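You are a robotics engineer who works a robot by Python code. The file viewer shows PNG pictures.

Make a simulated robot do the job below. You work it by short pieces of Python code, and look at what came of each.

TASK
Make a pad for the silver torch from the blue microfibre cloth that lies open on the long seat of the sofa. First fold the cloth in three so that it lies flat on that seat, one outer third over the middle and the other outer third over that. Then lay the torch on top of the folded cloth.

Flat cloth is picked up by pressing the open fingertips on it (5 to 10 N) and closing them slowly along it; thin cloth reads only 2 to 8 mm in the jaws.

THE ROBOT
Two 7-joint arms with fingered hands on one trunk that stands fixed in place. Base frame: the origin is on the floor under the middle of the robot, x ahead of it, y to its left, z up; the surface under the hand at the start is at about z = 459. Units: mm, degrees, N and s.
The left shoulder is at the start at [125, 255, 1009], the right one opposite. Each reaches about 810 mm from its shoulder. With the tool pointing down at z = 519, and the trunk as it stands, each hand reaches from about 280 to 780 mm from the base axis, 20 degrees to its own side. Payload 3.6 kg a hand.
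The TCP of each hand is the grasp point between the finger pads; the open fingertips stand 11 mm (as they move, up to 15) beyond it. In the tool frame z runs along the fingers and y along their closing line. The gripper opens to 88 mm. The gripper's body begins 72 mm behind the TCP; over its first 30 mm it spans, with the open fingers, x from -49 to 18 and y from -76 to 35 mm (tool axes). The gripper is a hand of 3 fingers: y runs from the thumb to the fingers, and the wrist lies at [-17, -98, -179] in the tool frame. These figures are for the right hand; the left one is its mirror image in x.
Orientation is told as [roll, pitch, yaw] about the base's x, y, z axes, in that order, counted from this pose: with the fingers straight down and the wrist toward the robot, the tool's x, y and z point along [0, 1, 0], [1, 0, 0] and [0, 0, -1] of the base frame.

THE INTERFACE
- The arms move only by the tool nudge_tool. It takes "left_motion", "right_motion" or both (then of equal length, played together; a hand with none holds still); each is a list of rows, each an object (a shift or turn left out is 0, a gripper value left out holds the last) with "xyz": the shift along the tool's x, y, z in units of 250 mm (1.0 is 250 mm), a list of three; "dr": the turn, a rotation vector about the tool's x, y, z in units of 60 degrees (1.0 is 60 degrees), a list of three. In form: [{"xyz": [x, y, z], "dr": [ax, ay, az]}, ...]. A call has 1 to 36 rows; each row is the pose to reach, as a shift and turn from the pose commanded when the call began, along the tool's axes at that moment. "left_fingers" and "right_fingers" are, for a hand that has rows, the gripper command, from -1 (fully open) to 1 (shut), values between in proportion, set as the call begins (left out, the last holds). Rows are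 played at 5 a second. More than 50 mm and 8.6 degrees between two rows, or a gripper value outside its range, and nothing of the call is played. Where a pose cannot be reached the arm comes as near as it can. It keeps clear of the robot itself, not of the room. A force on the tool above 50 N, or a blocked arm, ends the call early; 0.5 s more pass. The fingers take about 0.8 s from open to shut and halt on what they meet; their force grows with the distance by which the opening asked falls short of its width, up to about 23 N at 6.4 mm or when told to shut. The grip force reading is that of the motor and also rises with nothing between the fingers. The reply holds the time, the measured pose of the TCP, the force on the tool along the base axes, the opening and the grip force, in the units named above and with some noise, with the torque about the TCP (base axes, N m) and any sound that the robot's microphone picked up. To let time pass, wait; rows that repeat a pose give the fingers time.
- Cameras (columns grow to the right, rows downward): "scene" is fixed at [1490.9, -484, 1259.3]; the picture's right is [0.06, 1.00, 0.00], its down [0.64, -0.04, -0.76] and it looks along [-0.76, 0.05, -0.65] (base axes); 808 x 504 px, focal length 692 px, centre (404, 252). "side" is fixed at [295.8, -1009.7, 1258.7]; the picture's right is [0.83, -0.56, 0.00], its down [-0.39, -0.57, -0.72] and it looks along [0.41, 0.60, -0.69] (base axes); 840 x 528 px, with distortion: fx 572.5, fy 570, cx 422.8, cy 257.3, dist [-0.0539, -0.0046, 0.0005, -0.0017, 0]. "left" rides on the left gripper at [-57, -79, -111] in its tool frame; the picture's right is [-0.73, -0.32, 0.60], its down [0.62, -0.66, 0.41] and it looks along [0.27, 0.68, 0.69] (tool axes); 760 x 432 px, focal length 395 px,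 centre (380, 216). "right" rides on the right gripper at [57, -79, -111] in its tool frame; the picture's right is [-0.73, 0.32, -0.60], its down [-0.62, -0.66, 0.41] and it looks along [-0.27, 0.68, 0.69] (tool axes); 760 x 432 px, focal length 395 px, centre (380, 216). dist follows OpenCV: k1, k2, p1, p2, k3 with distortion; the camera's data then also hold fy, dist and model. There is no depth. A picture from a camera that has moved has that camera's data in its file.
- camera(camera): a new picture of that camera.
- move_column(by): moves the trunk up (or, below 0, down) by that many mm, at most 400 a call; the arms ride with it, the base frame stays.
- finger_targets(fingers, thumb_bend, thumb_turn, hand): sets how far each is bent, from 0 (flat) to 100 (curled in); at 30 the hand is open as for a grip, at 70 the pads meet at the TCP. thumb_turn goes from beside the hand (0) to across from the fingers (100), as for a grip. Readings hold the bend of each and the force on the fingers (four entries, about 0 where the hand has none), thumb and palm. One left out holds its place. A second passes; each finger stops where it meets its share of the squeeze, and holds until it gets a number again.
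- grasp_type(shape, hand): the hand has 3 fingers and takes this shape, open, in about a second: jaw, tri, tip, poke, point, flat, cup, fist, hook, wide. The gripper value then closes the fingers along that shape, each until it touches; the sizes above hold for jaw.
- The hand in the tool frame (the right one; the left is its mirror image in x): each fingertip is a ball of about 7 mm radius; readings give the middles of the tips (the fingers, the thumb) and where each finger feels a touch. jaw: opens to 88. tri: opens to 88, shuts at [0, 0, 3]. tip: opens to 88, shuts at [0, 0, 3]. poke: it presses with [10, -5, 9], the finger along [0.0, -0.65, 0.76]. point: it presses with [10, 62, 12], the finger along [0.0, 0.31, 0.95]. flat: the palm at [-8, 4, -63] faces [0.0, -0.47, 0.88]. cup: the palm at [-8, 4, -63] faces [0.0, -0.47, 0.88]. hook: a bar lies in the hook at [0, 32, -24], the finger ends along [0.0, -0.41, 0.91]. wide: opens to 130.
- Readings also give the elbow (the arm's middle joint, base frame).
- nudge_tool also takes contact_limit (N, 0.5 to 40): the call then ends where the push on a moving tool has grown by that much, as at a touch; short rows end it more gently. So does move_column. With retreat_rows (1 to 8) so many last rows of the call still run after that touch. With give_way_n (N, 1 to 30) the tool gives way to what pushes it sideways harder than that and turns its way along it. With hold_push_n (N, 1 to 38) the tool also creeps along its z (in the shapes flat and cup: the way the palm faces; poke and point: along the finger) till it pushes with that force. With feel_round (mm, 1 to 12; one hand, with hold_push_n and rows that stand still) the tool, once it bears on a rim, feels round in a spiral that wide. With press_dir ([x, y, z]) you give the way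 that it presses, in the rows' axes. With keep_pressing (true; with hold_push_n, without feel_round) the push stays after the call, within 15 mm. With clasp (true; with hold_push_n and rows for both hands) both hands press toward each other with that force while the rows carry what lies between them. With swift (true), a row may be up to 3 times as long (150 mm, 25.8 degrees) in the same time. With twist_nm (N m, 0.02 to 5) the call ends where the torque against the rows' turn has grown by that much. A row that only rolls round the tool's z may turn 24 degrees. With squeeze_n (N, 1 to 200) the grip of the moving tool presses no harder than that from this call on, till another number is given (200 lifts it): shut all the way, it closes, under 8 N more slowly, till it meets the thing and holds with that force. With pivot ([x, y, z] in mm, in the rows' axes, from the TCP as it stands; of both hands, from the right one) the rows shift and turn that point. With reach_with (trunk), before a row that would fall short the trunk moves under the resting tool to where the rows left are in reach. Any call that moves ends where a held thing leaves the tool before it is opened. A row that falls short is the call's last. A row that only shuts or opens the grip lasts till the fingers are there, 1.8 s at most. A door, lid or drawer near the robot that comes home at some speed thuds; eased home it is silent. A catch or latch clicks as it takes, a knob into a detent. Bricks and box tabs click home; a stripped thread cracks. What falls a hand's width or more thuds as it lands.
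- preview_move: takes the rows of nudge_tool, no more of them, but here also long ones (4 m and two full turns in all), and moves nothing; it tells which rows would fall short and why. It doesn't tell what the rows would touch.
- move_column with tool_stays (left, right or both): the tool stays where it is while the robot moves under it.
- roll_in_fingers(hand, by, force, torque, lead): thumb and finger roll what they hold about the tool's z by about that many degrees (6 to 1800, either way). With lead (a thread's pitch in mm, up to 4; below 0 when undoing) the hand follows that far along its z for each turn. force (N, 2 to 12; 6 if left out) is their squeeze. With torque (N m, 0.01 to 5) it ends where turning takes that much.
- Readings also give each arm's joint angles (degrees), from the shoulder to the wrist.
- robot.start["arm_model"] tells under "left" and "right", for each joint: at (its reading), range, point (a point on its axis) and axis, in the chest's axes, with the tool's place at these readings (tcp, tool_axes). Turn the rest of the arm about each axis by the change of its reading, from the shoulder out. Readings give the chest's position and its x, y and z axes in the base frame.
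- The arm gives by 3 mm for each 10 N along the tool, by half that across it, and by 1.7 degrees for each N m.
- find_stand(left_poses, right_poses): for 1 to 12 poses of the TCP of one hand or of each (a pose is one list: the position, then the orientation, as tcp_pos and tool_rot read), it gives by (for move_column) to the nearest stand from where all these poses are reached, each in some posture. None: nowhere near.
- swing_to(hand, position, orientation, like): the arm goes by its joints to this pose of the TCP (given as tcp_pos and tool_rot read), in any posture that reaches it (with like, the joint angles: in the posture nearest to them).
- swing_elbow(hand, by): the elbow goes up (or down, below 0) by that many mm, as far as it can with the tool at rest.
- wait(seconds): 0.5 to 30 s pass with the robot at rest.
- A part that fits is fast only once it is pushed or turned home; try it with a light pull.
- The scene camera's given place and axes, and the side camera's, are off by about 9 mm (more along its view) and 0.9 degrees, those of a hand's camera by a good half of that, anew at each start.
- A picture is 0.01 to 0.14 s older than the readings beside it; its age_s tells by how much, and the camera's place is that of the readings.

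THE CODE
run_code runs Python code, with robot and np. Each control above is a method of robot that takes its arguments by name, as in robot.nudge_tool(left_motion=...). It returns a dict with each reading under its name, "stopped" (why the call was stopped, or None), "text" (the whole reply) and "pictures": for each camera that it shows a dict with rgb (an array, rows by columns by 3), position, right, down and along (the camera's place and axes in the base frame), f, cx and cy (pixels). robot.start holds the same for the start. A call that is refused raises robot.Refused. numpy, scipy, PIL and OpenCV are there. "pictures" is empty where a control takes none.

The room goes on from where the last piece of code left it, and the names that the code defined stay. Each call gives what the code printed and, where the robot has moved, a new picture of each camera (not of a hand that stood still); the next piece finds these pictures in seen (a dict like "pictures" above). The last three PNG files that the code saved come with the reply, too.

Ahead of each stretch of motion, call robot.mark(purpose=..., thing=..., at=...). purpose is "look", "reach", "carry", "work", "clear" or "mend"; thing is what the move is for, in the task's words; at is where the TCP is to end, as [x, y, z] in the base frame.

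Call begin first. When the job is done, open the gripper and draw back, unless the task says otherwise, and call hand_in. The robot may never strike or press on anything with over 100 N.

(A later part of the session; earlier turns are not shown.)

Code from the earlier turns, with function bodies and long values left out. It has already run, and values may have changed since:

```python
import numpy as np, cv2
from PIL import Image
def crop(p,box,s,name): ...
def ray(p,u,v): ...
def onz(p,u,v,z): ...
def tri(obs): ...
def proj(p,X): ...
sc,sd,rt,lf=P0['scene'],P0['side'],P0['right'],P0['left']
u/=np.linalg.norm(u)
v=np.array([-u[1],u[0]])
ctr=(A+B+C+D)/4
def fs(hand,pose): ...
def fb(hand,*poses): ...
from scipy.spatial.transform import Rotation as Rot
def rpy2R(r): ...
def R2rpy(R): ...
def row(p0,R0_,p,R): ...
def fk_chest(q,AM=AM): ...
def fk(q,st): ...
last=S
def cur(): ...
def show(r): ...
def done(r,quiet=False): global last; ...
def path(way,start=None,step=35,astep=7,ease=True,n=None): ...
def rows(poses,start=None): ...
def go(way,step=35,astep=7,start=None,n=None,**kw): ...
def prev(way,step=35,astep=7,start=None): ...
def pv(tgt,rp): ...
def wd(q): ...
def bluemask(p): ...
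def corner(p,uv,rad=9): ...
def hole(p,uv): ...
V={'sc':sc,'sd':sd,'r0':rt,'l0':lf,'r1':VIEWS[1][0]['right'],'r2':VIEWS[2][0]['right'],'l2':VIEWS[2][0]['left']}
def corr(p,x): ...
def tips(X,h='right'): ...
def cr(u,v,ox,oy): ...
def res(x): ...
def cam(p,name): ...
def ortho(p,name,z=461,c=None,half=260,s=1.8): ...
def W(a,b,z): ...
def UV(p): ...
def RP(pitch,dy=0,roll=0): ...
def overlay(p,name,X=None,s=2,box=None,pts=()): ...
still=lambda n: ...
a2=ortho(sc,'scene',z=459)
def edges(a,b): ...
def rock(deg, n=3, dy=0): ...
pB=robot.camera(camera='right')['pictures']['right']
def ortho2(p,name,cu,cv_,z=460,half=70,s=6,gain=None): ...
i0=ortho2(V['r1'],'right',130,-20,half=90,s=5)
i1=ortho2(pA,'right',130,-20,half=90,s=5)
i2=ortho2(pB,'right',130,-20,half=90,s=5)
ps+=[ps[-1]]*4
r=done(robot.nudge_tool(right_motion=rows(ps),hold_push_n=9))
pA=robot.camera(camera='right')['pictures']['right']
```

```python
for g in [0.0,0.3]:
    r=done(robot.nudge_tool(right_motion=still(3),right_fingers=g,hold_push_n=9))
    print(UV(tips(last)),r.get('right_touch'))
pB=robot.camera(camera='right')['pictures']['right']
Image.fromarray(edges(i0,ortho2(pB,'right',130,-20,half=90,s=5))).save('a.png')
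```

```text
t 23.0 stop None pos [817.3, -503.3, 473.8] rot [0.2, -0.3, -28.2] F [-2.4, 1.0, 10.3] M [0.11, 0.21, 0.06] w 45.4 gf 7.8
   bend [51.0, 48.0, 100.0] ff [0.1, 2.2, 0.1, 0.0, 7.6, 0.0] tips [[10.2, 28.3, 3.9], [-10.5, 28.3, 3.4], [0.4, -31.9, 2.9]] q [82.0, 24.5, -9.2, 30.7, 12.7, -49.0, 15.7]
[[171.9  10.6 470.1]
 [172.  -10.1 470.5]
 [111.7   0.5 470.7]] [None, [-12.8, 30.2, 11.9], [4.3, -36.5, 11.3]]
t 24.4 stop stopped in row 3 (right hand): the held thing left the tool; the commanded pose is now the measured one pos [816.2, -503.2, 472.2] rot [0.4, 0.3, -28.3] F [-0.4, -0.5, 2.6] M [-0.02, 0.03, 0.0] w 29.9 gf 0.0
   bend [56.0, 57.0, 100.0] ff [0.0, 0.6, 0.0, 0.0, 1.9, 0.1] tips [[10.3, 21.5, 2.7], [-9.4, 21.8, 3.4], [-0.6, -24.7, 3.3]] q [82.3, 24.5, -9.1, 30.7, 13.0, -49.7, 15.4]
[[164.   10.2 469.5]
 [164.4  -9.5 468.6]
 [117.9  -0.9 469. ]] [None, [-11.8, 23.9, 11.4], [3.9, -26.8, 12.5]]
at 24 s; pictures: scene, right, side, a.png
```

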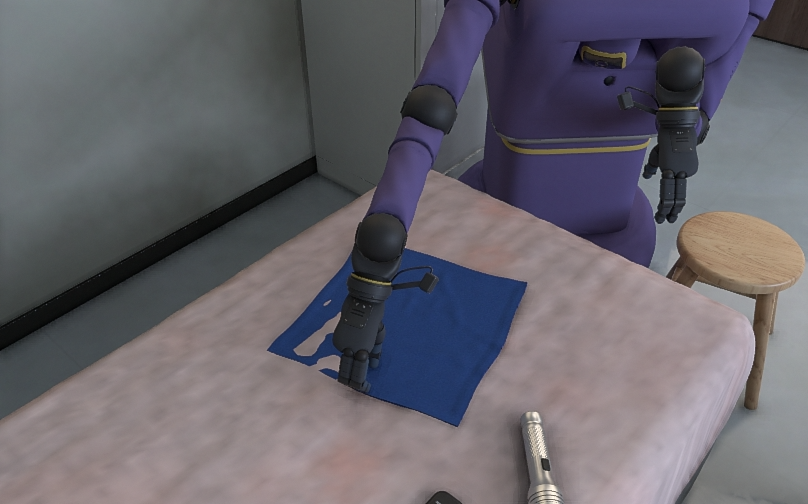

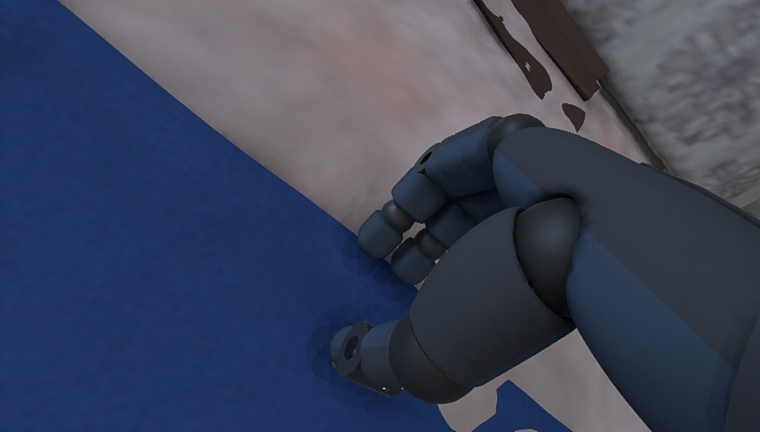

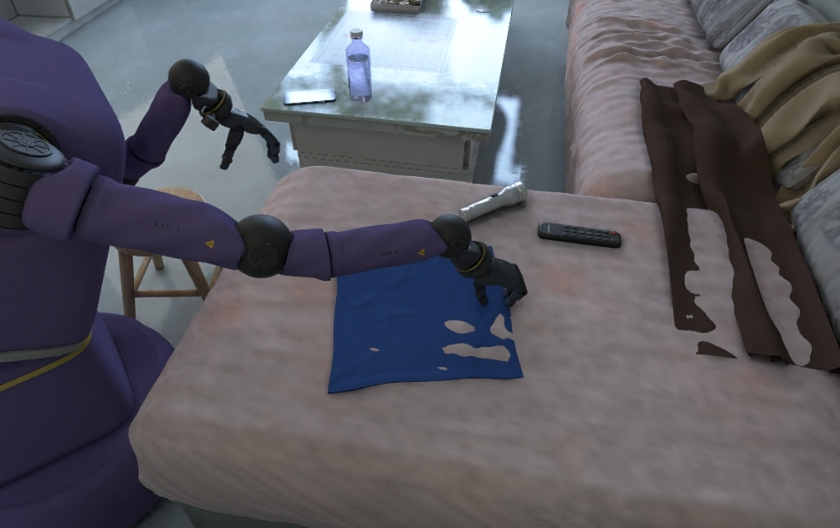

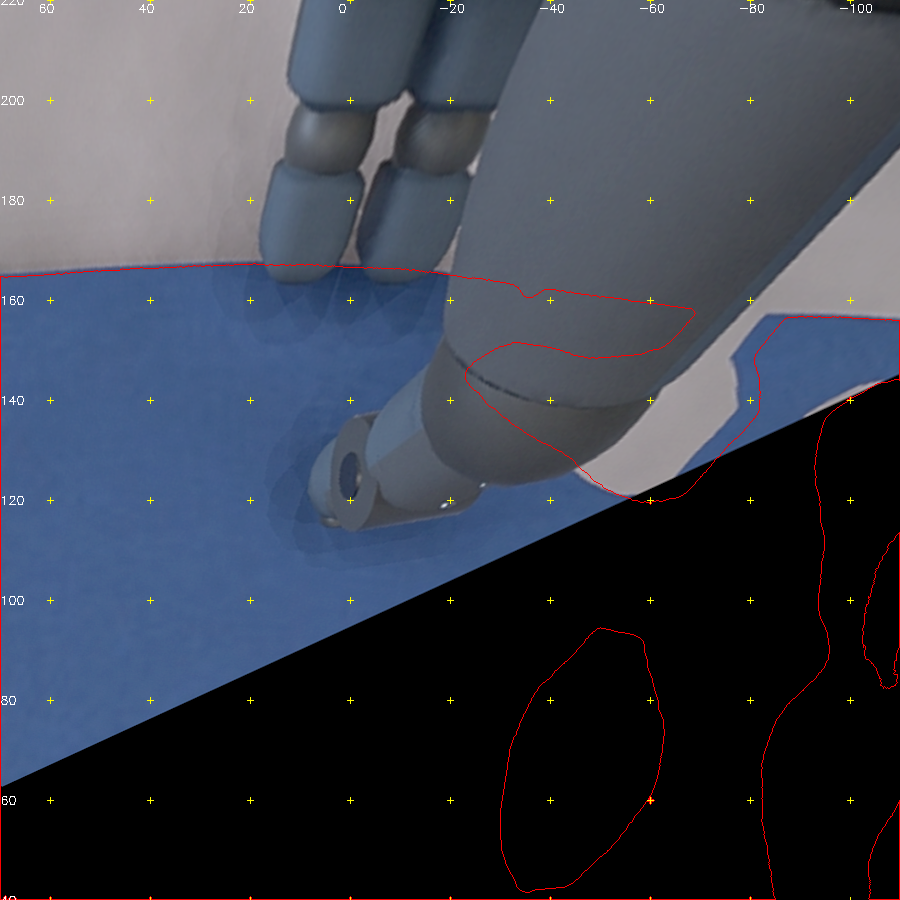

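```python
r=done(robot.nudge_tool(right_motion=rock(0.4,3),hold_push_n=9,squeeze_n=200))
print(UV(tips(last)),r.get('right_touch'))
for g in [0.5,0.7]:
    r=done(robot.nudge_tool(right_motion=still(3),right_fingers=g,hold_push_n=9))
    print(UV(tips(last)),r.get('right_touch'))
pB=robot.camera(camera='right')['pictures']['right']
Image.fromarray(edges(i0,ortho2(pB,'right',130,-20,half=90,s=5))).save('a.png')
```

```text
t 25.3 stop None pos [817.0, -502.4, 472.4] rot [0.3, 0.4, -28.4] F [-1.5, 0.5, 8.6] M [-0.02, 0.03, -0.01] w 30.4 gf 0.0
   bend [57.0, 56.0, 100.0] ff [0.0, 4.9, 0.0, 0.0, 4.1, 0.0] tips [[10.3, 21.5, 2.7], [-9.4, 21.8, 3.4], [0.3, -25.0, 3.1]] q [83.7, 24.2, -9.3, 27.9, 12.8, -48.4, 14.9]
[[164.4  11.2 469.6]
 [164.7  -8.5 468.8]
 [117.9   1.2 469.5]] [None, [-11.0, 23.2, 11.8], [3.4, -29.1, 12.4]]
t 26.5 stop stopped in row 3 (right hand): the held thing left the tool; the commanded pose is now the measured one pos [818.4, -502.7, 471.4] rot [0.2, 0.1, -28.3] F [-2.0, 0.3, 6.5] M [-0.05, -0.02, -0.05] w 21.1 gf 0.1
   bend [61.0, 62.0, 100.0] ff [0.0, 4.8, 0.0, 0.1, 1.1, 0.0] tips [[9.6, 18.4, 2.4], [-10.4, 18.3, 3.2], [0.8, -18.2, 1.1]] q [83.7, 24.2, -9.3, 27.8, 12.7, -48.1, 14.9]
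[[162.6  11.  469. ]
 [162.6  -9.  468.1]
 [126.1   2.  470.3]] [None, [-10.0, 19.3, 10.7], [4.2, -22.0, 11.5]]
t 27.6 stop stopped in row 3 (right hand): the held thing left the tool; the commanded pose is now the measured one pos [820.3, -503.5, 472.4] rot [0.3, 0.0, -28.2] F [-0.6, 0.3, 4.4] M [-0.03, 0.03, -0.01] w 11.2 gf 0.1
   bend [65.0, 65.0, 100.0] ff [0.0, 2.7, 0.0, 0.1, 2.1, 0.0] tips [[10.0, 13.3, 3.1], [-10.0, 12.8, 2.7], [-0.7, -11.8, 1.8]] q [84.7, 24.0, -9.4, 26.1, 12.7, -47.2, 14.5]
[[159.6  11.6 469.4]
 [159.2  -8.4 469.6]
 [134.5   0.7 470.6]] [None, [-9.3, 13.0, 11.5], [4.2, -14.8, 12.1]]
at 28 s; pictures: scene, right, side, a.png
```

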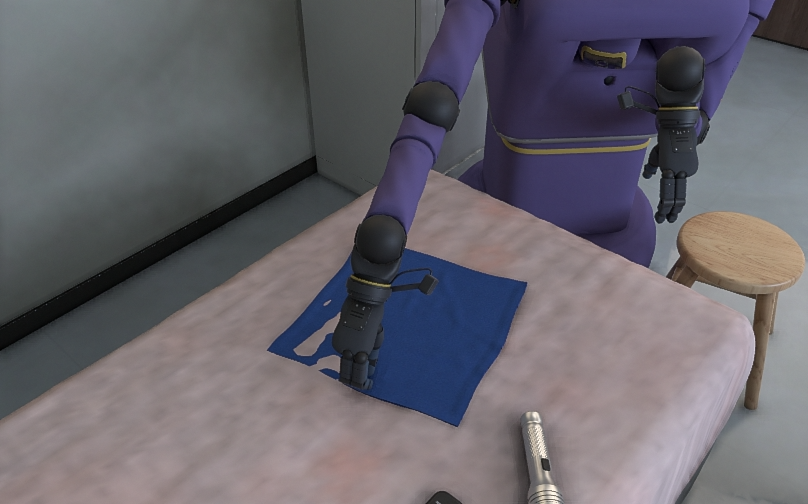

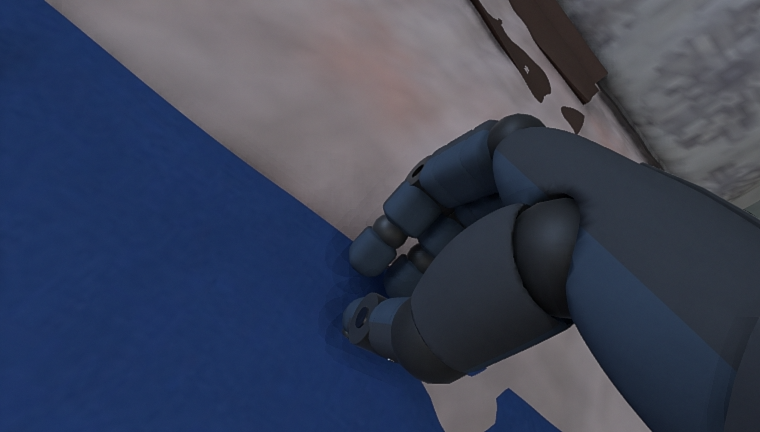

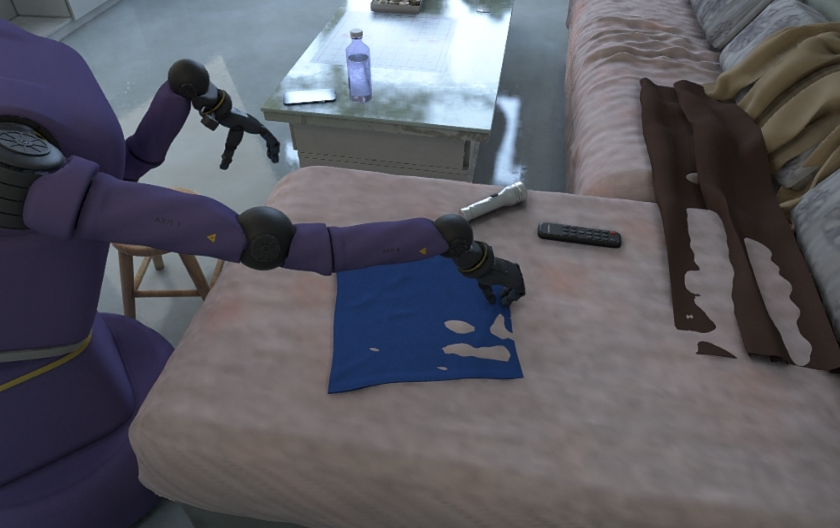

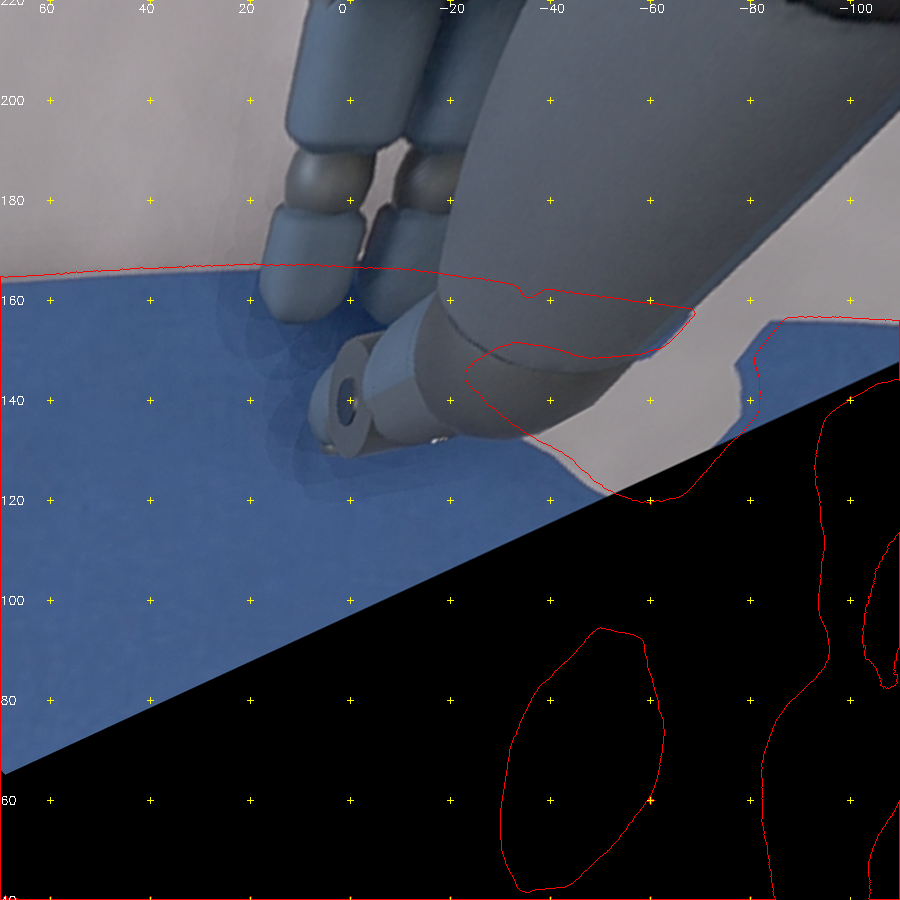

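```python
r=done(robot.nudge_tool(right_motion=still(2),hold_push_n=10))
r=done(robot.nudge_tool(right_motion=still(4),right_fingers=1,hold_push_n=10))
print(UV(tips(last)),r.get('right_touch'))
pB=robot.camera(camera='right')['pictures']['right']
Image.fromarray(edges(i0,ortho2(pB,'right',130,-20,half=90,s=5))).save('a.png')
```

```text
t 28.5 stop None pos [820.6, -504.7, 472.7] rot [0.3, -0.1, -28.2] F [-0.7, -0.7, 10.8] M [-0.01, 0.05, 0.01] w 15.1 gf 0.1
   bend [63.0, 63.0, 100.0] ff [0.0, 4.1, 0.0, 0.1, 6.3, 0.0] tips [[10.2, 14.5, 3.2], [-9.5, 14.6, 2.3], [-0.9, -15.7, 3.8]] q [85.9, 23.7, -9.5, 23.6, 12.7, -45.9, 14.0]
t 29.8 stop None pos [820.1, -503.2, 472.0] rot [0.4, 0.4, -28.2] F [-2.9, 2.1, 9.5] M [0.07, 0.1, 0.03] w 0.0 gf 23.1
   bend [73.0, 70.0, 100.0] ff [0.0, 0.0, 0.0, 0.1, 21.8, 0.0] tips [[10.1, 0.2, 1.6], [-9.6, 0.3, 1.9], [0.1, -4.8, 2.6]] q [85.5, 23.8, -9.4, 24.4, 12.9, -46.7, 13.9]
[[146.1  11.8 470.5]
 [146.3  -7.9 470. ]
 [141.2   1.7 469.4]] [None, None, [0.9, -4.0, 5.6]]
at 30 s; pictures: scene, right, side, a.png
```

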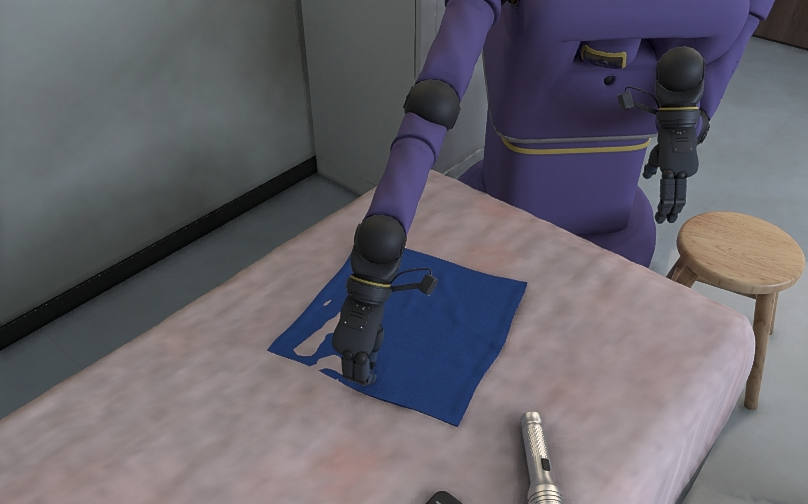

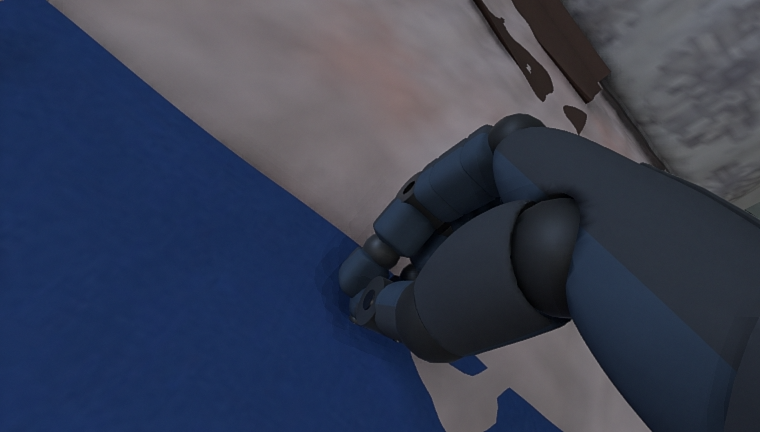

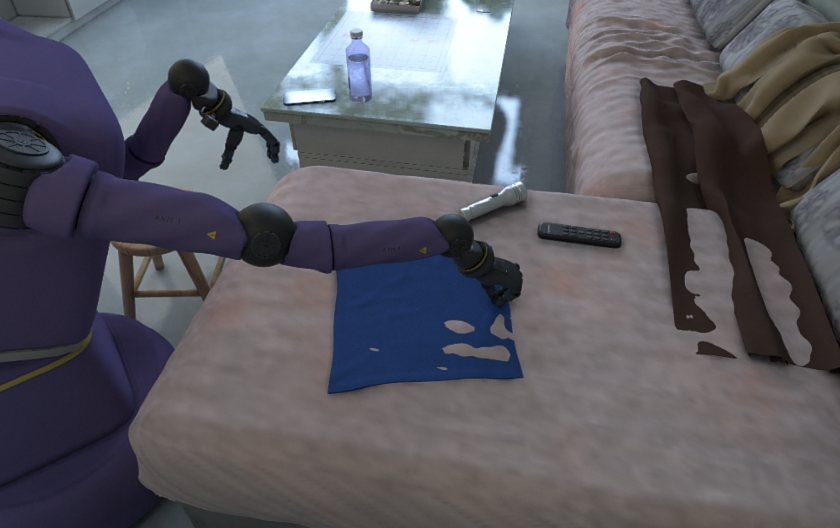

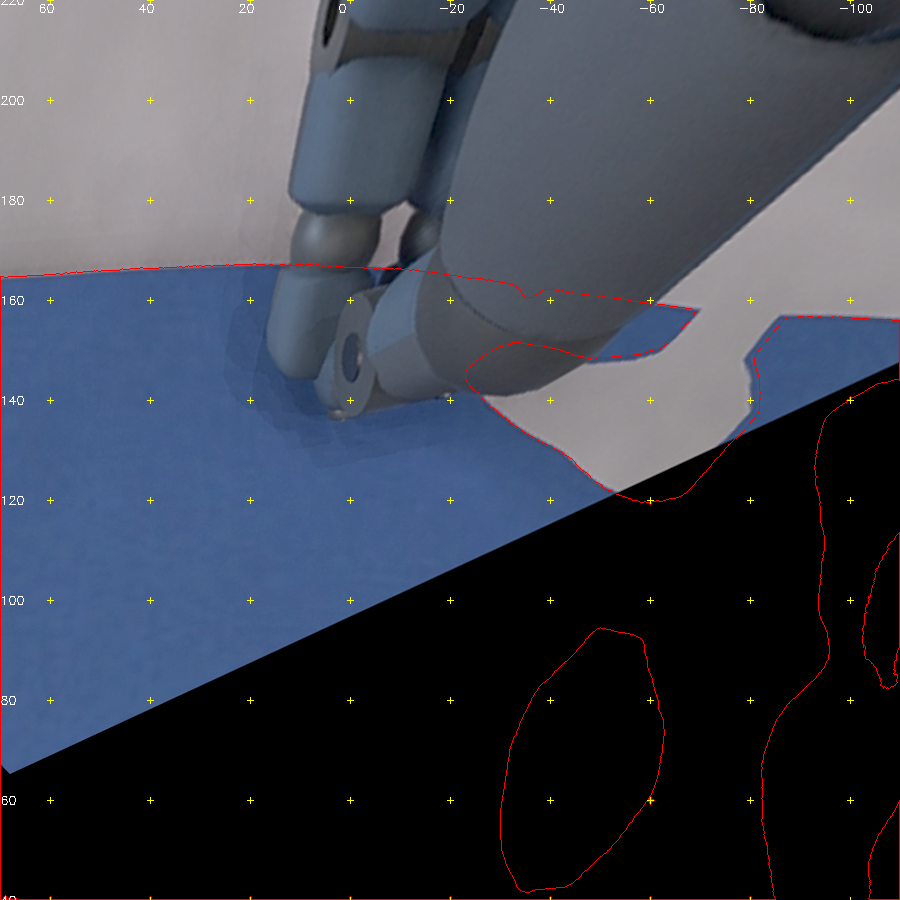

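```python
robot.mark(purpose='mend',thing='pinch the far edge of the cloth anew',at=list(W(131,24,472)))
r=go([(W(140,4,482),RP(0))],n=2)
r=go([(W(130,24,479),RP(0))],n=4,right_fingers=-1)
ps=path([(W(130,24,472.5),RP(0,0,-0.5))],n=2);ps+=[ps[-1]]*4
r=done(robot.nudge_tool(right_motion=rows(ps),hold_push_n=8))
print(UV(tips(last)),r.get('right_touch'))
r=done(robot.nudge_tool(right_motion=still(8),right_fingers=0.2,hold_push_n=8,squeeze_n=7.5))
print(UV(tips(last)),r.get('right_touch'))
pB=robot.camera(camera='right')['pictures']['right']
Image.fromarray(edges(i0,ortho2(pB,'right',130,-20,half=90,s=5))).save('a.png')
Image.fromarray(edges(a2,ortho(robot.camera(camera='scene')['pictures']['scene'],'scene',z=459))).save('b.png')
```

```text
t 30.7 stop None pos [814.2, -497.9, 477.6] rot [-0.2, -0.3, -28.6] F [-0.1, -0.9, 0.3] M [0.02, -0.02, 0.0] w 0.0 gf 22.2
   bend [73.0, 70.0, 100.0] ff [0.1, 0.0, 0.0, 0.0, 0.0, 0.0] tips [[10.0, 1.5, 2.2], [-10.0, 1.3, 1.9], [-0.2, -2.7, 1.9]] q [79.2, 25.0, -9.2, 37.6, 11.8, -53.2, 17.9]
t 31.8 stop None pos [815.9, -476.7, 478.4] rot [-0.2, -0.2, -28.4] F [0.7, 0.5, 1.2] M [-0.02, 0.03, -0.01] w 83.2 gf 0.1
   bend [30.0, 34.0, 98.0] ff [0.0, 0.1, 0.0, 0.0, 0.0, 0.0] tips [[9.7, 51.5, 4.4], [-10.3, 51.4, 3.8], [-0.1, -51.0, 0.2]] q [77.5, 23.6, -9.7, 41.9, 10.0, -55.8, 20.9]
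t 33.2 stop None pos [819.2, -475.9, 468.9] rot [-0.6, -0.7, -28.4] F [-4.0, 1.2, 8.5] M [-0.21, -0.28, -0.06] w 82.9 gf 0.1
   bend [31.0, 34.0, 98.0] ff [0.6, 7.0, 0.0, 0.0, 1.0, 0.0] tips [[9.7, 51.5, 4.4], [-10.3, 51.4, 3.8], [0.6, -52.8, 1.7]] q [79.0, 22.7, -10.2, 36.9, 9.0, -52.0, 21.0]
[[183.7  35.  465. ]
 [183.6  15.  465.8]
 [ 79.4  25.7 466.5]] [[9.3, 50.0, 10.5], [-12.6, 55.5, 9.6], [0.1, -51.8, 7.6]]
t 35.7 stop stopped in row 8 (right hand): the held thing left the tool; the commanded pose is now the measured one pos [819.0, -473.4, 472.2] rot [-0.2, 0.5, -28.3] F [-1.1, 1.2, 2.0] M [-0.06, -0.01, -0.04] w 34.7 gf 0.0
   bend [55.0, 53.0, 100.0] ff [0.0, 2.1, 0.0, 0.0, 0.0, 0.1] tips [[9.7, 24.8, 3.2], [-9.6, 24.0, 2.2], [0.2, -25.2, 2.6]] q [79.6, 22.7, -10.0, 37.1, 9.8, -53.6, 20.2]
[[155.6  37.1 468.7]
 [154.8  17.8 469.8]
 [105.6  27.4 469.8]] [None, [-13.7, 25.4, 11.8], None]
at 36 s; pictures: scene, right, side, a.png, b.png
```

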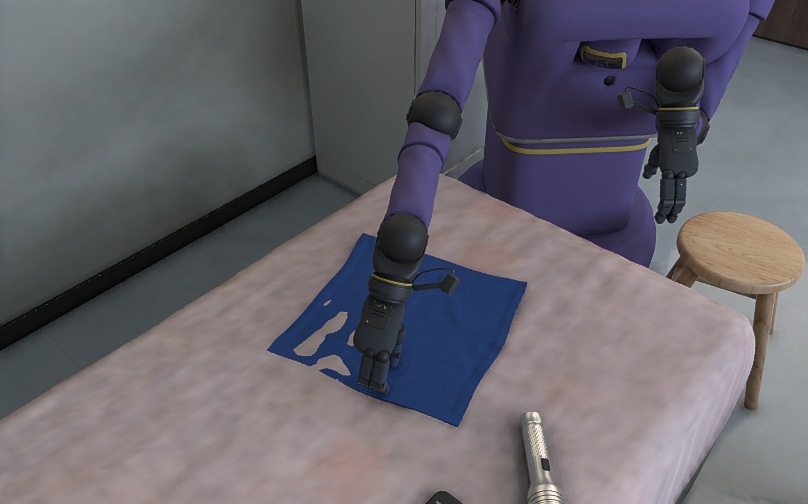

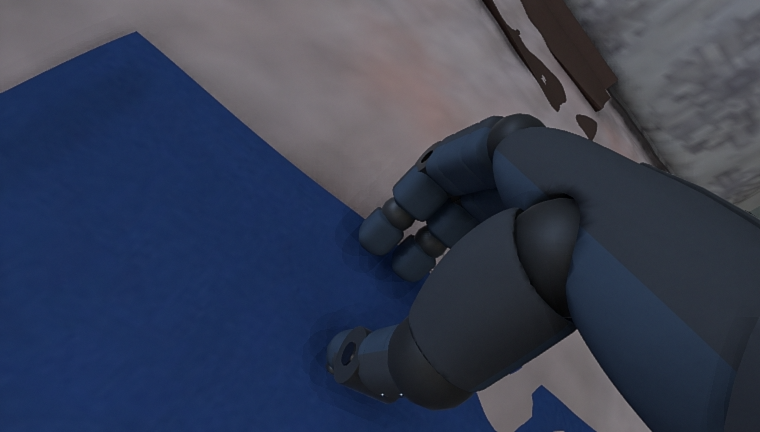

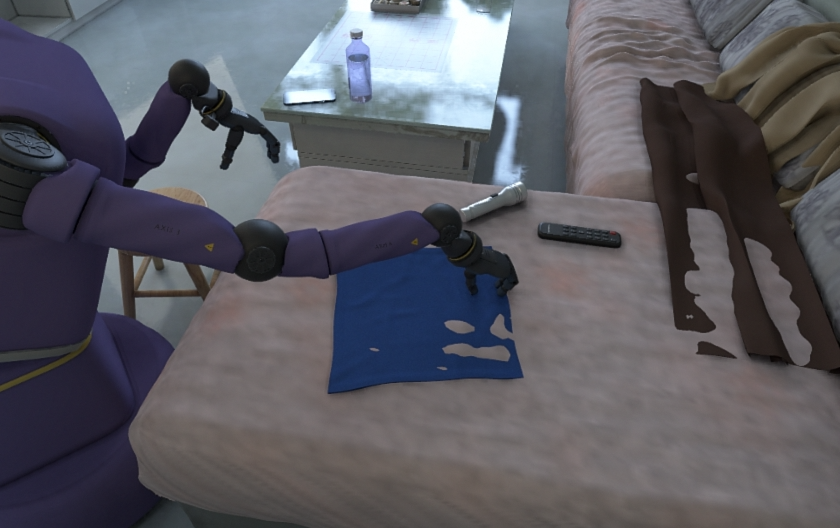

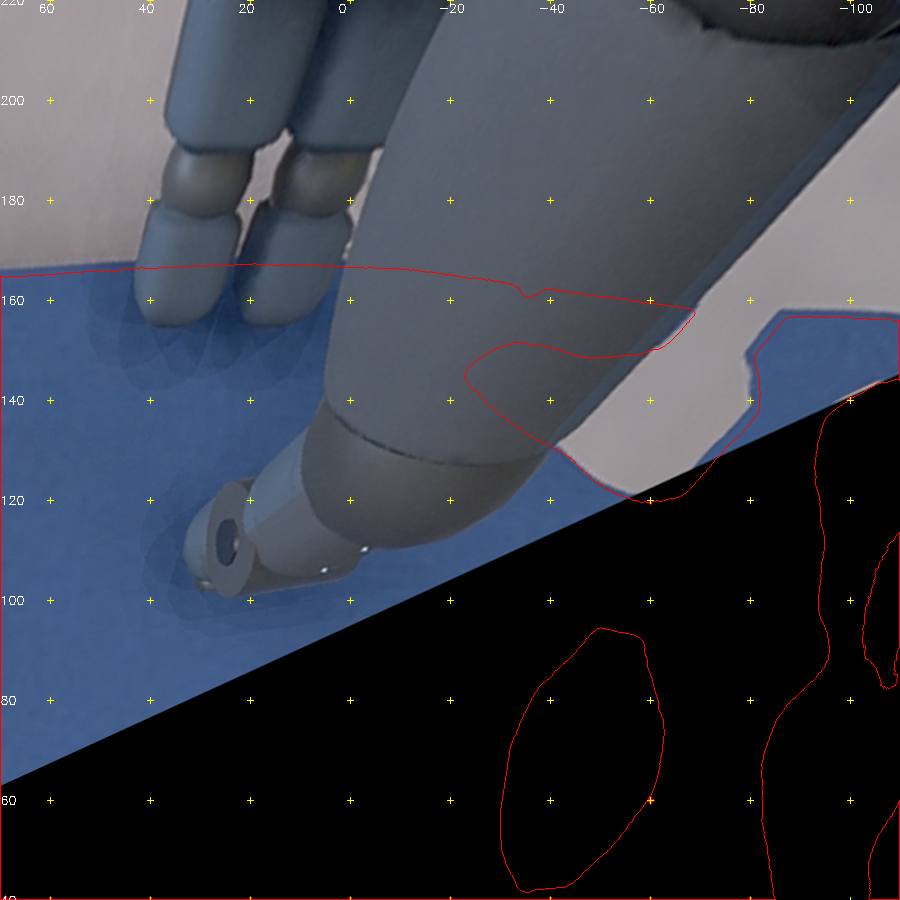

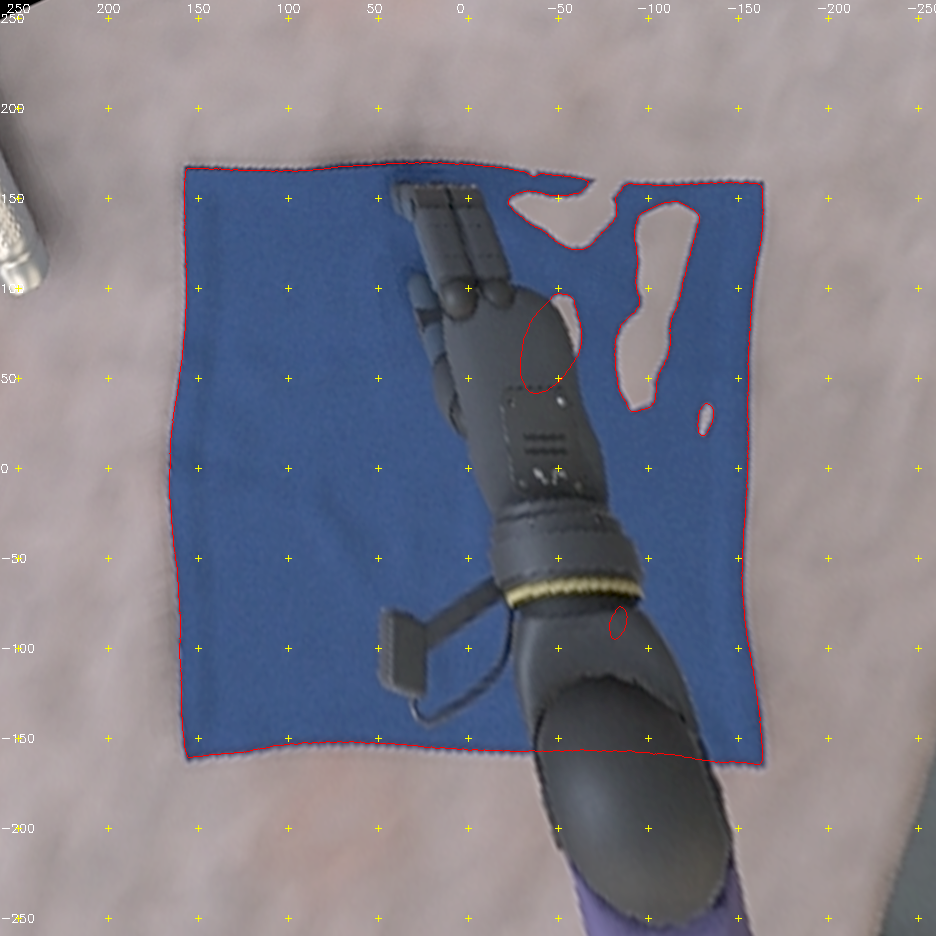

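```python
robot.mark(purpose='mend',thing='press the finger pads on the cloth',at=list(W(95,10,468)))
r=go([(W(120,20,483),RP(-0.5)),(W(95,10,480),RP(-1))],n=4)
r=done(robot.grasp_type(shape='wide',hand='right'))
print(UV(tips(last)))
```

```text
t 37.6 stop None pos [778.7, -472.0, 480.3] rot [0.0, -1.2, -28.4] F [0.3, -0.4, -0.4] M [-0.01, -0.01, -0.01] w 35.7 gf 0.0
   bend [54.0, 53.0, 100.0] ff [0.1, 0.0, 0.0, 0.0, 0.0, 0.1] tips [[10.7, 24.7, 3.3], [-10.3, 25.1, 2.8], [0.2, -25.2, 2.6]] q [65.4, 26.8, -7.0, 61.9, 11.0, -63.2, 24.0]
t 38.5 stop None pos [778.7, -471.9, 480.3] rot [0.0, -1.2, -28.4] F [0.1, 0.5, -0.1] M [0.01, 0.01, 0.01] w 124.7 gf 0.0
   bend [17.0, 0.0, 100.0] ff [0.1, 0.0, 0.0, 0.1, 0.0, 0.0] tips [[9.4, 70.4, -8.7], [-9.6, 69.9, -9.3], [0.1, -70.1, -9.6]] q [65.4, 26.8, -7.0, 61.9, 11.0, -63.2, 24.0]
[[164.9  18.9 490.5]
 [164.4  -0.1 491.1]
 [ 24.4   9.4 488.4]]
at 39 s; pictures: scene, right, side
```

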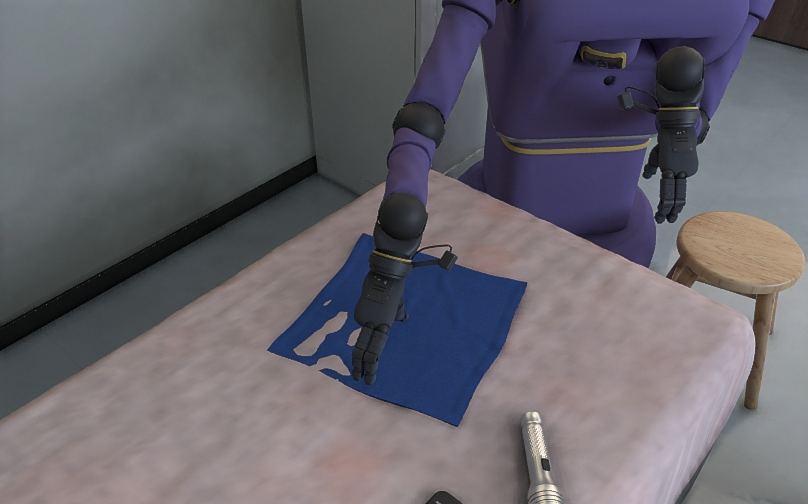

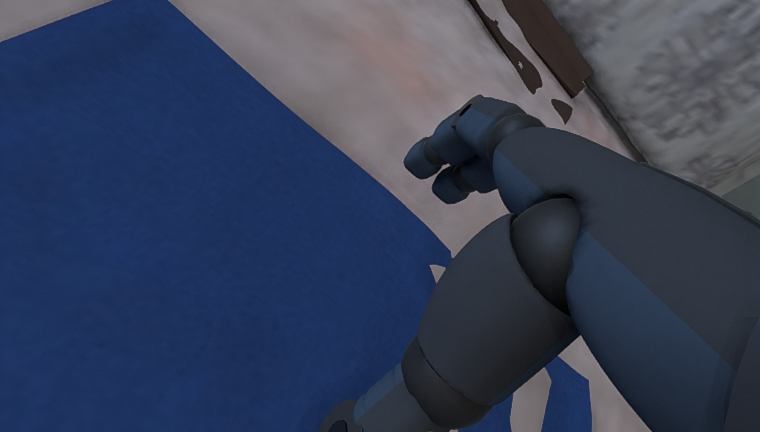

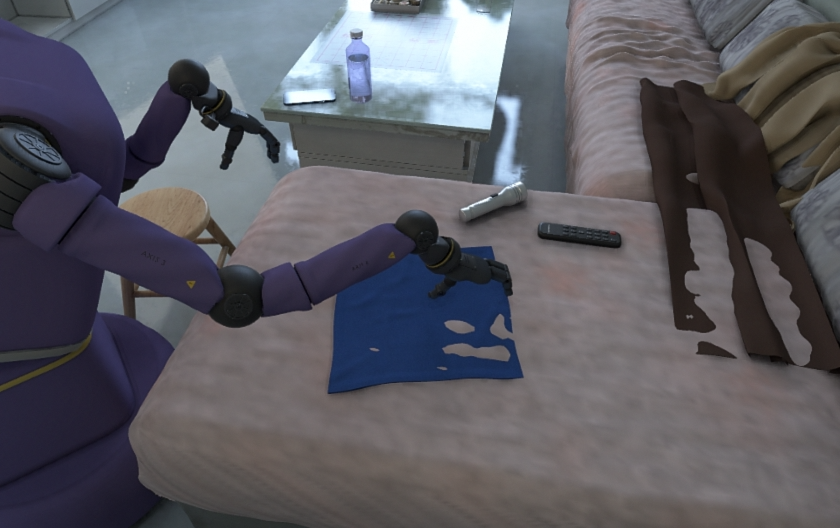

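```python
r=go([(W(84,10,466),RP(0))],n=3)
ps=path([(W(84,10,459),RP(0))],n=2);ps+=[ps[-1]]*5
r=done(robot.nudge_tool(right_motion=rows(ps),hold_push_n=8,squeeze_n=200))
print(UV(tips(last)),r.get('right_touch'))
for g in [-0.85,-0.7]:
    r=done(robot.nudge_tool(right_motion=still(4),right_fingers=g,hold_push_n=8))
    print(UV(tips(last)),r.get('right_touch'))
def chk():
    pB=robot.camera(camera='right')['pictures']['right']
    Image.fromarray(edges(i0,ortho2(pB,'right',130,-20,half=90,s=5))).save('a.png')
    Image.fromarray(edges(a2,ortho(robot.camera(camera='scene')['pictures']['scene'],'scene',z=459))).save('b.png')
chk()
```

```text
t 39.8 stop None pos [770.5, -466.6, 465.8] rot [0.0, 0.2, -28.6] F [-0.4, 0.2, 0.1] M [0.02, 0.03, -0.02] w 129.7 gf 0.1
   bend [15.0, 0.0, 100.0] ff [0.1, 0.0, 0.1, 0.1, 0.0, 0.1] tips [[9.5, 72.0, -11.1], [-9.2, 72.1, -11.3], [0.0, -70.8, -13.3]] q [63.7, 26.2, -6.9, 62.5, 10.7, -63.5, 25.0]
t 41.5 stop None pos [771.3, -466.5, 454.2] rot [0.0, -0.6, -28.6] F [-3.2, -1.0, 9.0] M [-0.06, -0.13, 0.06] w 129.5 gf 0.1
   bend [15.0, 0.0, 100.0] ff [1.9, 2.9, 0.0, 0.0, 2.0, 0.0] tips [[9.5, 72.0, -11.1], [-9.2, 72.1, -11.3], [0.3, -72.3, -12.6]] q [63.1, 25.7, -7.0, 61.0, 9.9, -60.6, 25.3]
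[[157.5  20.  466.1]
 [157.6   1.3 466.3]
 [ 13.2  11.1 466. ]] [[8.5, 71.9, -5.0], [-10.1, 72.2, -5.5], [0.3, -71.8, -5.8]]
t 43.0 stop None pos [770.0, -464.7, 462.4] rot [0.0, -0.7, -28.6] F [-4.1, 1.6, 12.4] M [-0.17, -0.16, 0.02] w 113.2 gf 4.0
   bend [23.0, 0.0, 100.0] ff [2.0, 5.9, 0.0, 0.0, 2.8, 0.0] tips [[10.0, 60.9, -4.3], [-9.7, 60.6, -3.5], [-1.2, -62.5, -5.2]] q [63.4, 25.9, -6.9, 61.9, 10.2, -61.9, 25.1]
[[144.5  21.5 467.4]
 [144.1   1.8 466.6]
 [ 21.   10.5 466.8]] [[7.4, 63.0, 2.0], [-8.9, 66.0, 2.0], [-1.3, -62.0, 0.9]]
t 44.3 stop None pos [772.5, -464.9, 462.0] rot [-0.1, -0.9, -28.5] F [-0.8, 1.0, 7.6] M [-0.08, -0.11, 0.02] w 109.4 gf 0.5
   bend [23.0, 0.0, 100.0] ff [1.6, 3.2, 0.1, 0.1, 1.7, 0.0] tips [[9.5, 61.2, -3.6], [-10.5, 60.8, -2.6], [0.0, -62.7, -4.5]] q [63.2, 26.0, -6.9, 62.4, 10.1, -62.0, 25.3]
[[147.   22.1 466.5]
 [146.6   2.1 465.6]
 [ 23.1  12.6 465.5]] [[9.5, 61.1, 2.4], [-9.0, 64.0, 3.1], [0.3, -62.3, 1.5]]
at 44 s; pictures: scene, right, side, a.png, b.png
```

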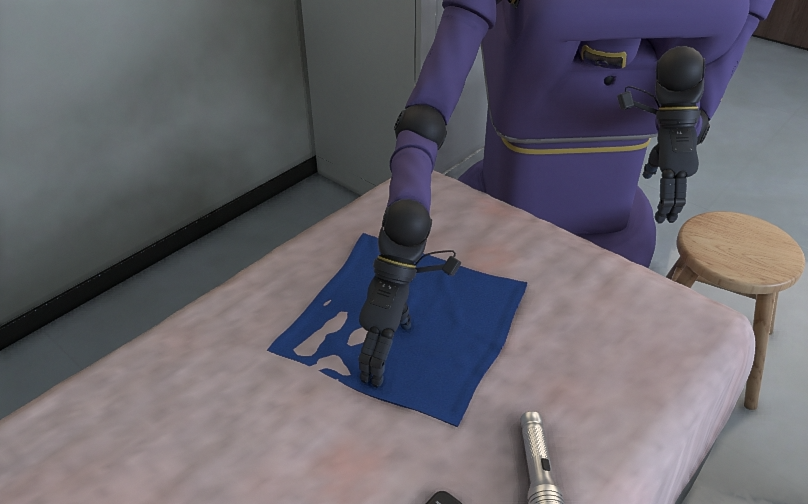

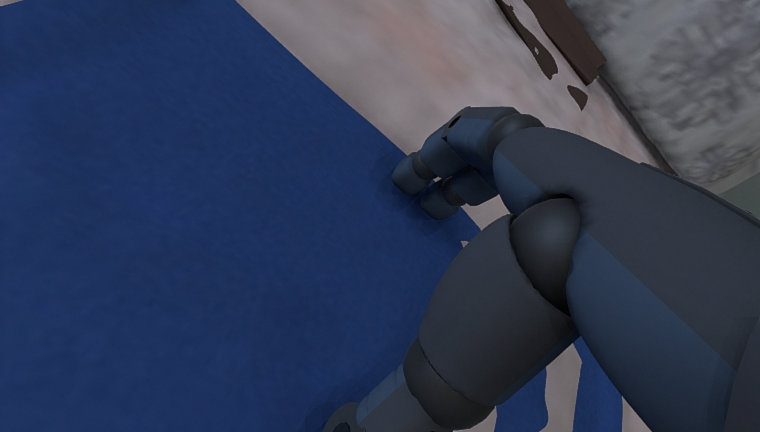

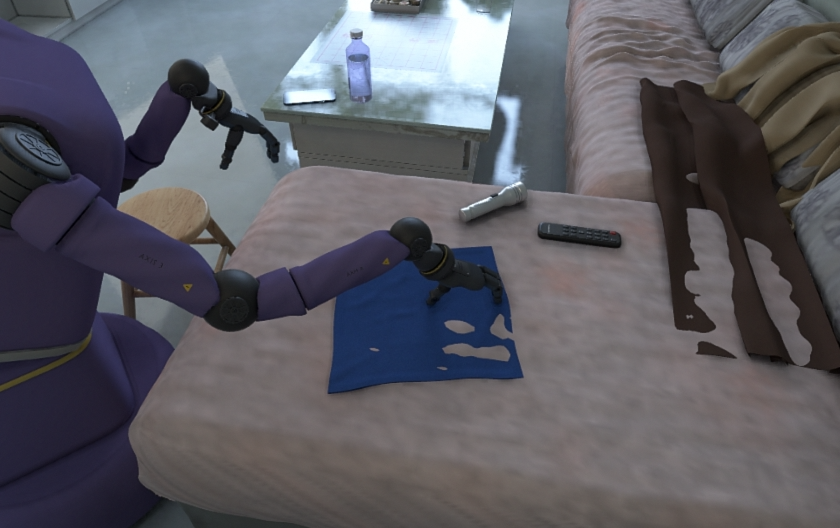

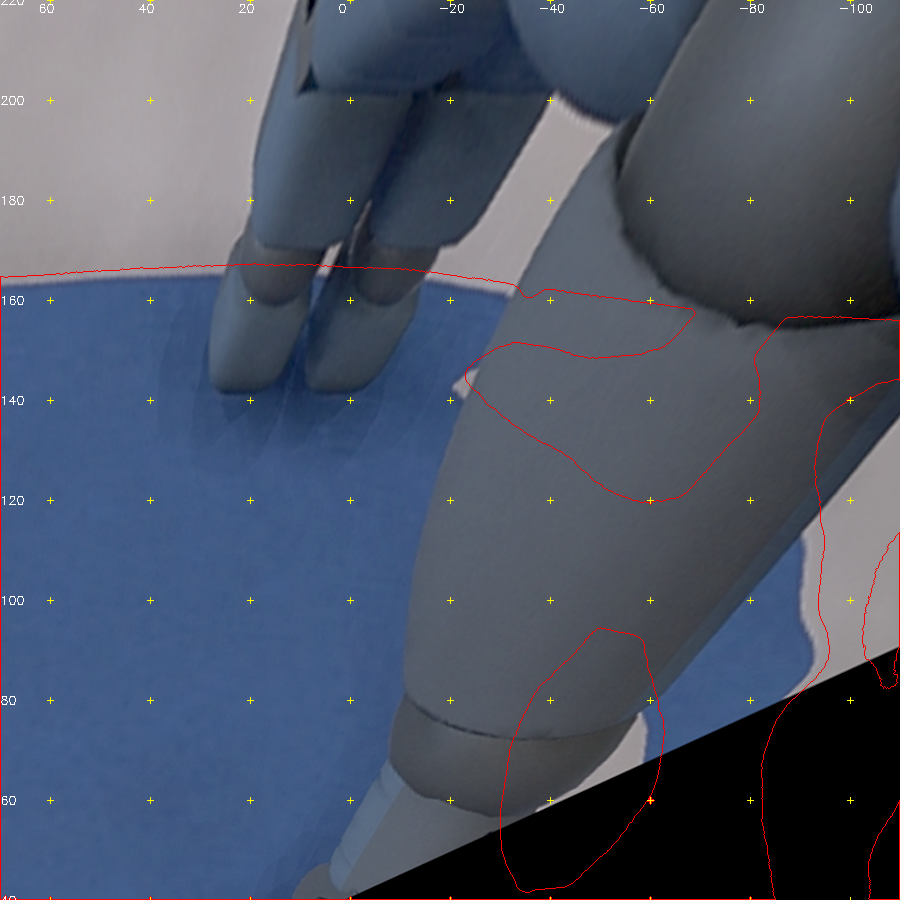

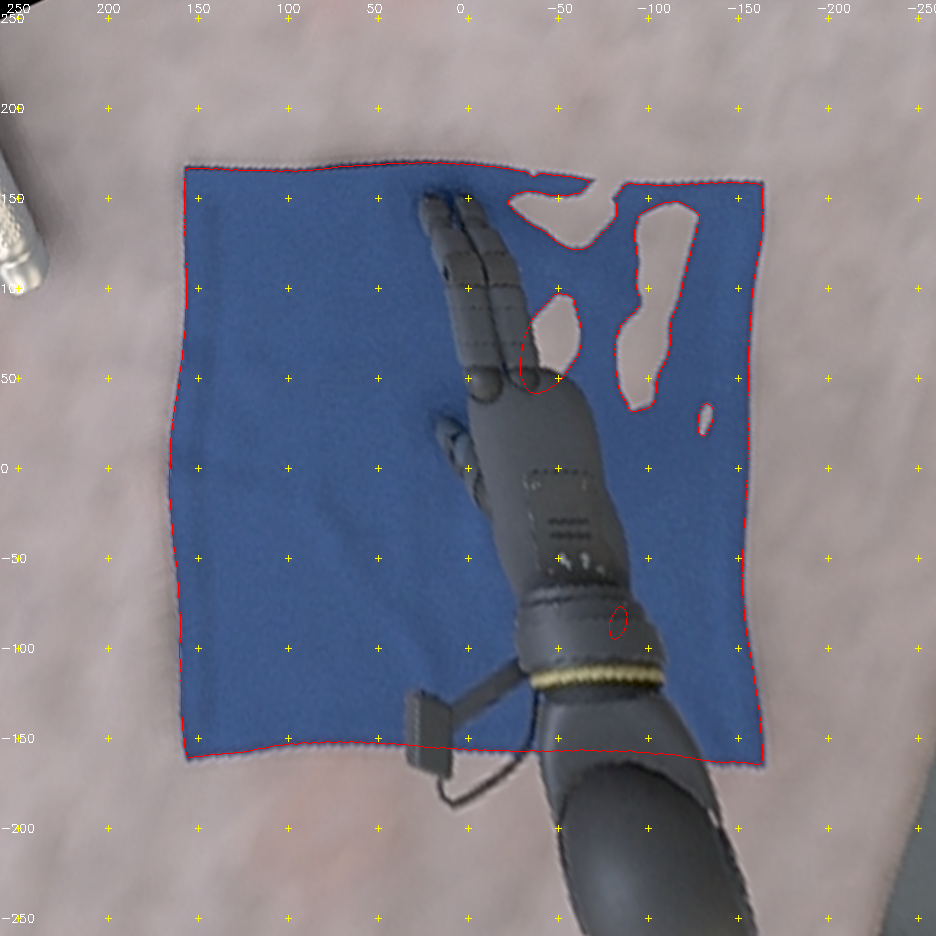

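```python
def ortho_raw(p,name,z,half=380,s=0.5):
    n=int(2*half*s);a=half-(np.arange(n)+.5)/s
    U,Wv=np.meshgrid(a,a,indexing='ij')
    XY=ctr+U[...,None]*u+Wv[...,None]*v
    X=np.c_[XY.reshape(-1,2),np.full(n*n,z)];pc=cam(p,name)
    q=proj(pc,X).reshape(n,n,2).astype(np.float32)
    return cv2.remap(cv2.GaussianBlur(p['rgb'].astype(np.float32),(0,0),0.8),q[...,0],q[...,1],cv2.INTER_LINEAR),a
def bp(im):
    g=np.log(im.sum(2)+5);return cv2.GaussianBlur(g,(0,0),1.2)-cv2.GaussianBlur(g,(0,0),5)
zs=np.arange(435,476,1.0);sc_=[]
for z in zs:
    x,a=ortho_raw(sc,'scene',z);y,_=ortho_raw(sd,'side',z)
    x,y=bp(x),bp(y);G=lambda t:cv2.GaussianBlur(t,(0,0),9)
    sc_.append(G(x*y)/np.sqrt(G(x*x)*G(y*y)+1e-14))
sc_=np.array(sc_);zb=zs[sc_.argmax(0)];cb=sc_.max(0)
print('v:   ',' '.join(f'{a[j]:5.0f}' for j in range(10,380,20)))
for i in range(10,380,20):
    print(f'{a[i]:5.0f}',' '.join((f'{zb[i,j]:5.0f}' if cb[i,j]>0.7 else '    .') for j in range(10,380,20)))
x,_=ortho_raw(sc,'scene',459,s=1.2);y,_=ortho_raw(sd,'side',459,s=1.2)
for nm,im in [('a',x),('b',y)]:
    g=np.log(im.sum(2)+5);g=cv2.GaussianBlur(g,(0,0),1.5)-cv2.GaussianBlur(g,(0,0),14)
    Image.fromarray(np.clip(128+g*1200,0,255).astype(np.uint8)).save(nm+'.png')
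```

```text
v:      359   319   279   239   199   159   119    79    39    -1   -41   -81  -121  -161  -201  -241  -281  -321  -361
  359     .     .     .     .     .     .     .     .     .     .     .     .   457   456   457   457   456   456   456
  319     .     .     .     .     .     .     .     .     .     .     .   457   457   456   456   457   456   456   456
  279     .     .     .     .     .     .     .     .     .   456   457   458   457   456   456   456   456   455   454
  239     .     .     .     .     .     .     .   457   456   457   459   458   456   456   456   456   456   455   457
  199     .     .     .     .     .   456   456   455   454   456   457   457   457   456   456   457   456   455   458
  159     .     .     .   460   457   457   456   455   454   456   457   457   457   456   456   456   456     .     .
  119     .     .     .     .   459   458   458   455   454   457   457   457   456   455   455   456   456     .     .
   79   456   456     .     .   459   459   459   459   458   458   457   457   456   456   456   455   456     .     .
   39   457   457   457   456   459   460   460   459   460   458   458   457   457   456   456   456     .     .     .
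   -1   457   458   457   457   460   461   461   460   460   459   458   457   457   457   457   456     .     .     .
  -41   458   457   457   457   460   461   461   460   460   460   459   459   457   457   457   456   462     .     .
  -81   457   456   457   457   460   461   461   461   461   460   459   459   458   456   456   457     .     .     .
 -121   458   458   457   458   461   462   462   461   461   460   460   459   457   455   455     .     .     .     .
 -161   458   458   457   457   463   463   462   461   461   460   460   460   459   457   457   461     .     .     .
 -201   459   458   457   456   457   462   461   459   459   459   459   459   459   458   457   462     .   461   461
 -241     .     .   456   457     .     .     .     .   456   456   456   458   456   455     .     .     .   456   456
 -281     .     .     .     .     .     .     .     .   456   456   457   458   456   455     .     .     .     .   452
 -321     .     .     .     .     .     .     .     .     .   456   457   457   456   456   459     .     .     .     .
 -361     .     .     .     .     .     .     .     .     .     .   453   455   456   456   459     .     .     .     .
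at 44 s; pictures: a.png, b.png
```

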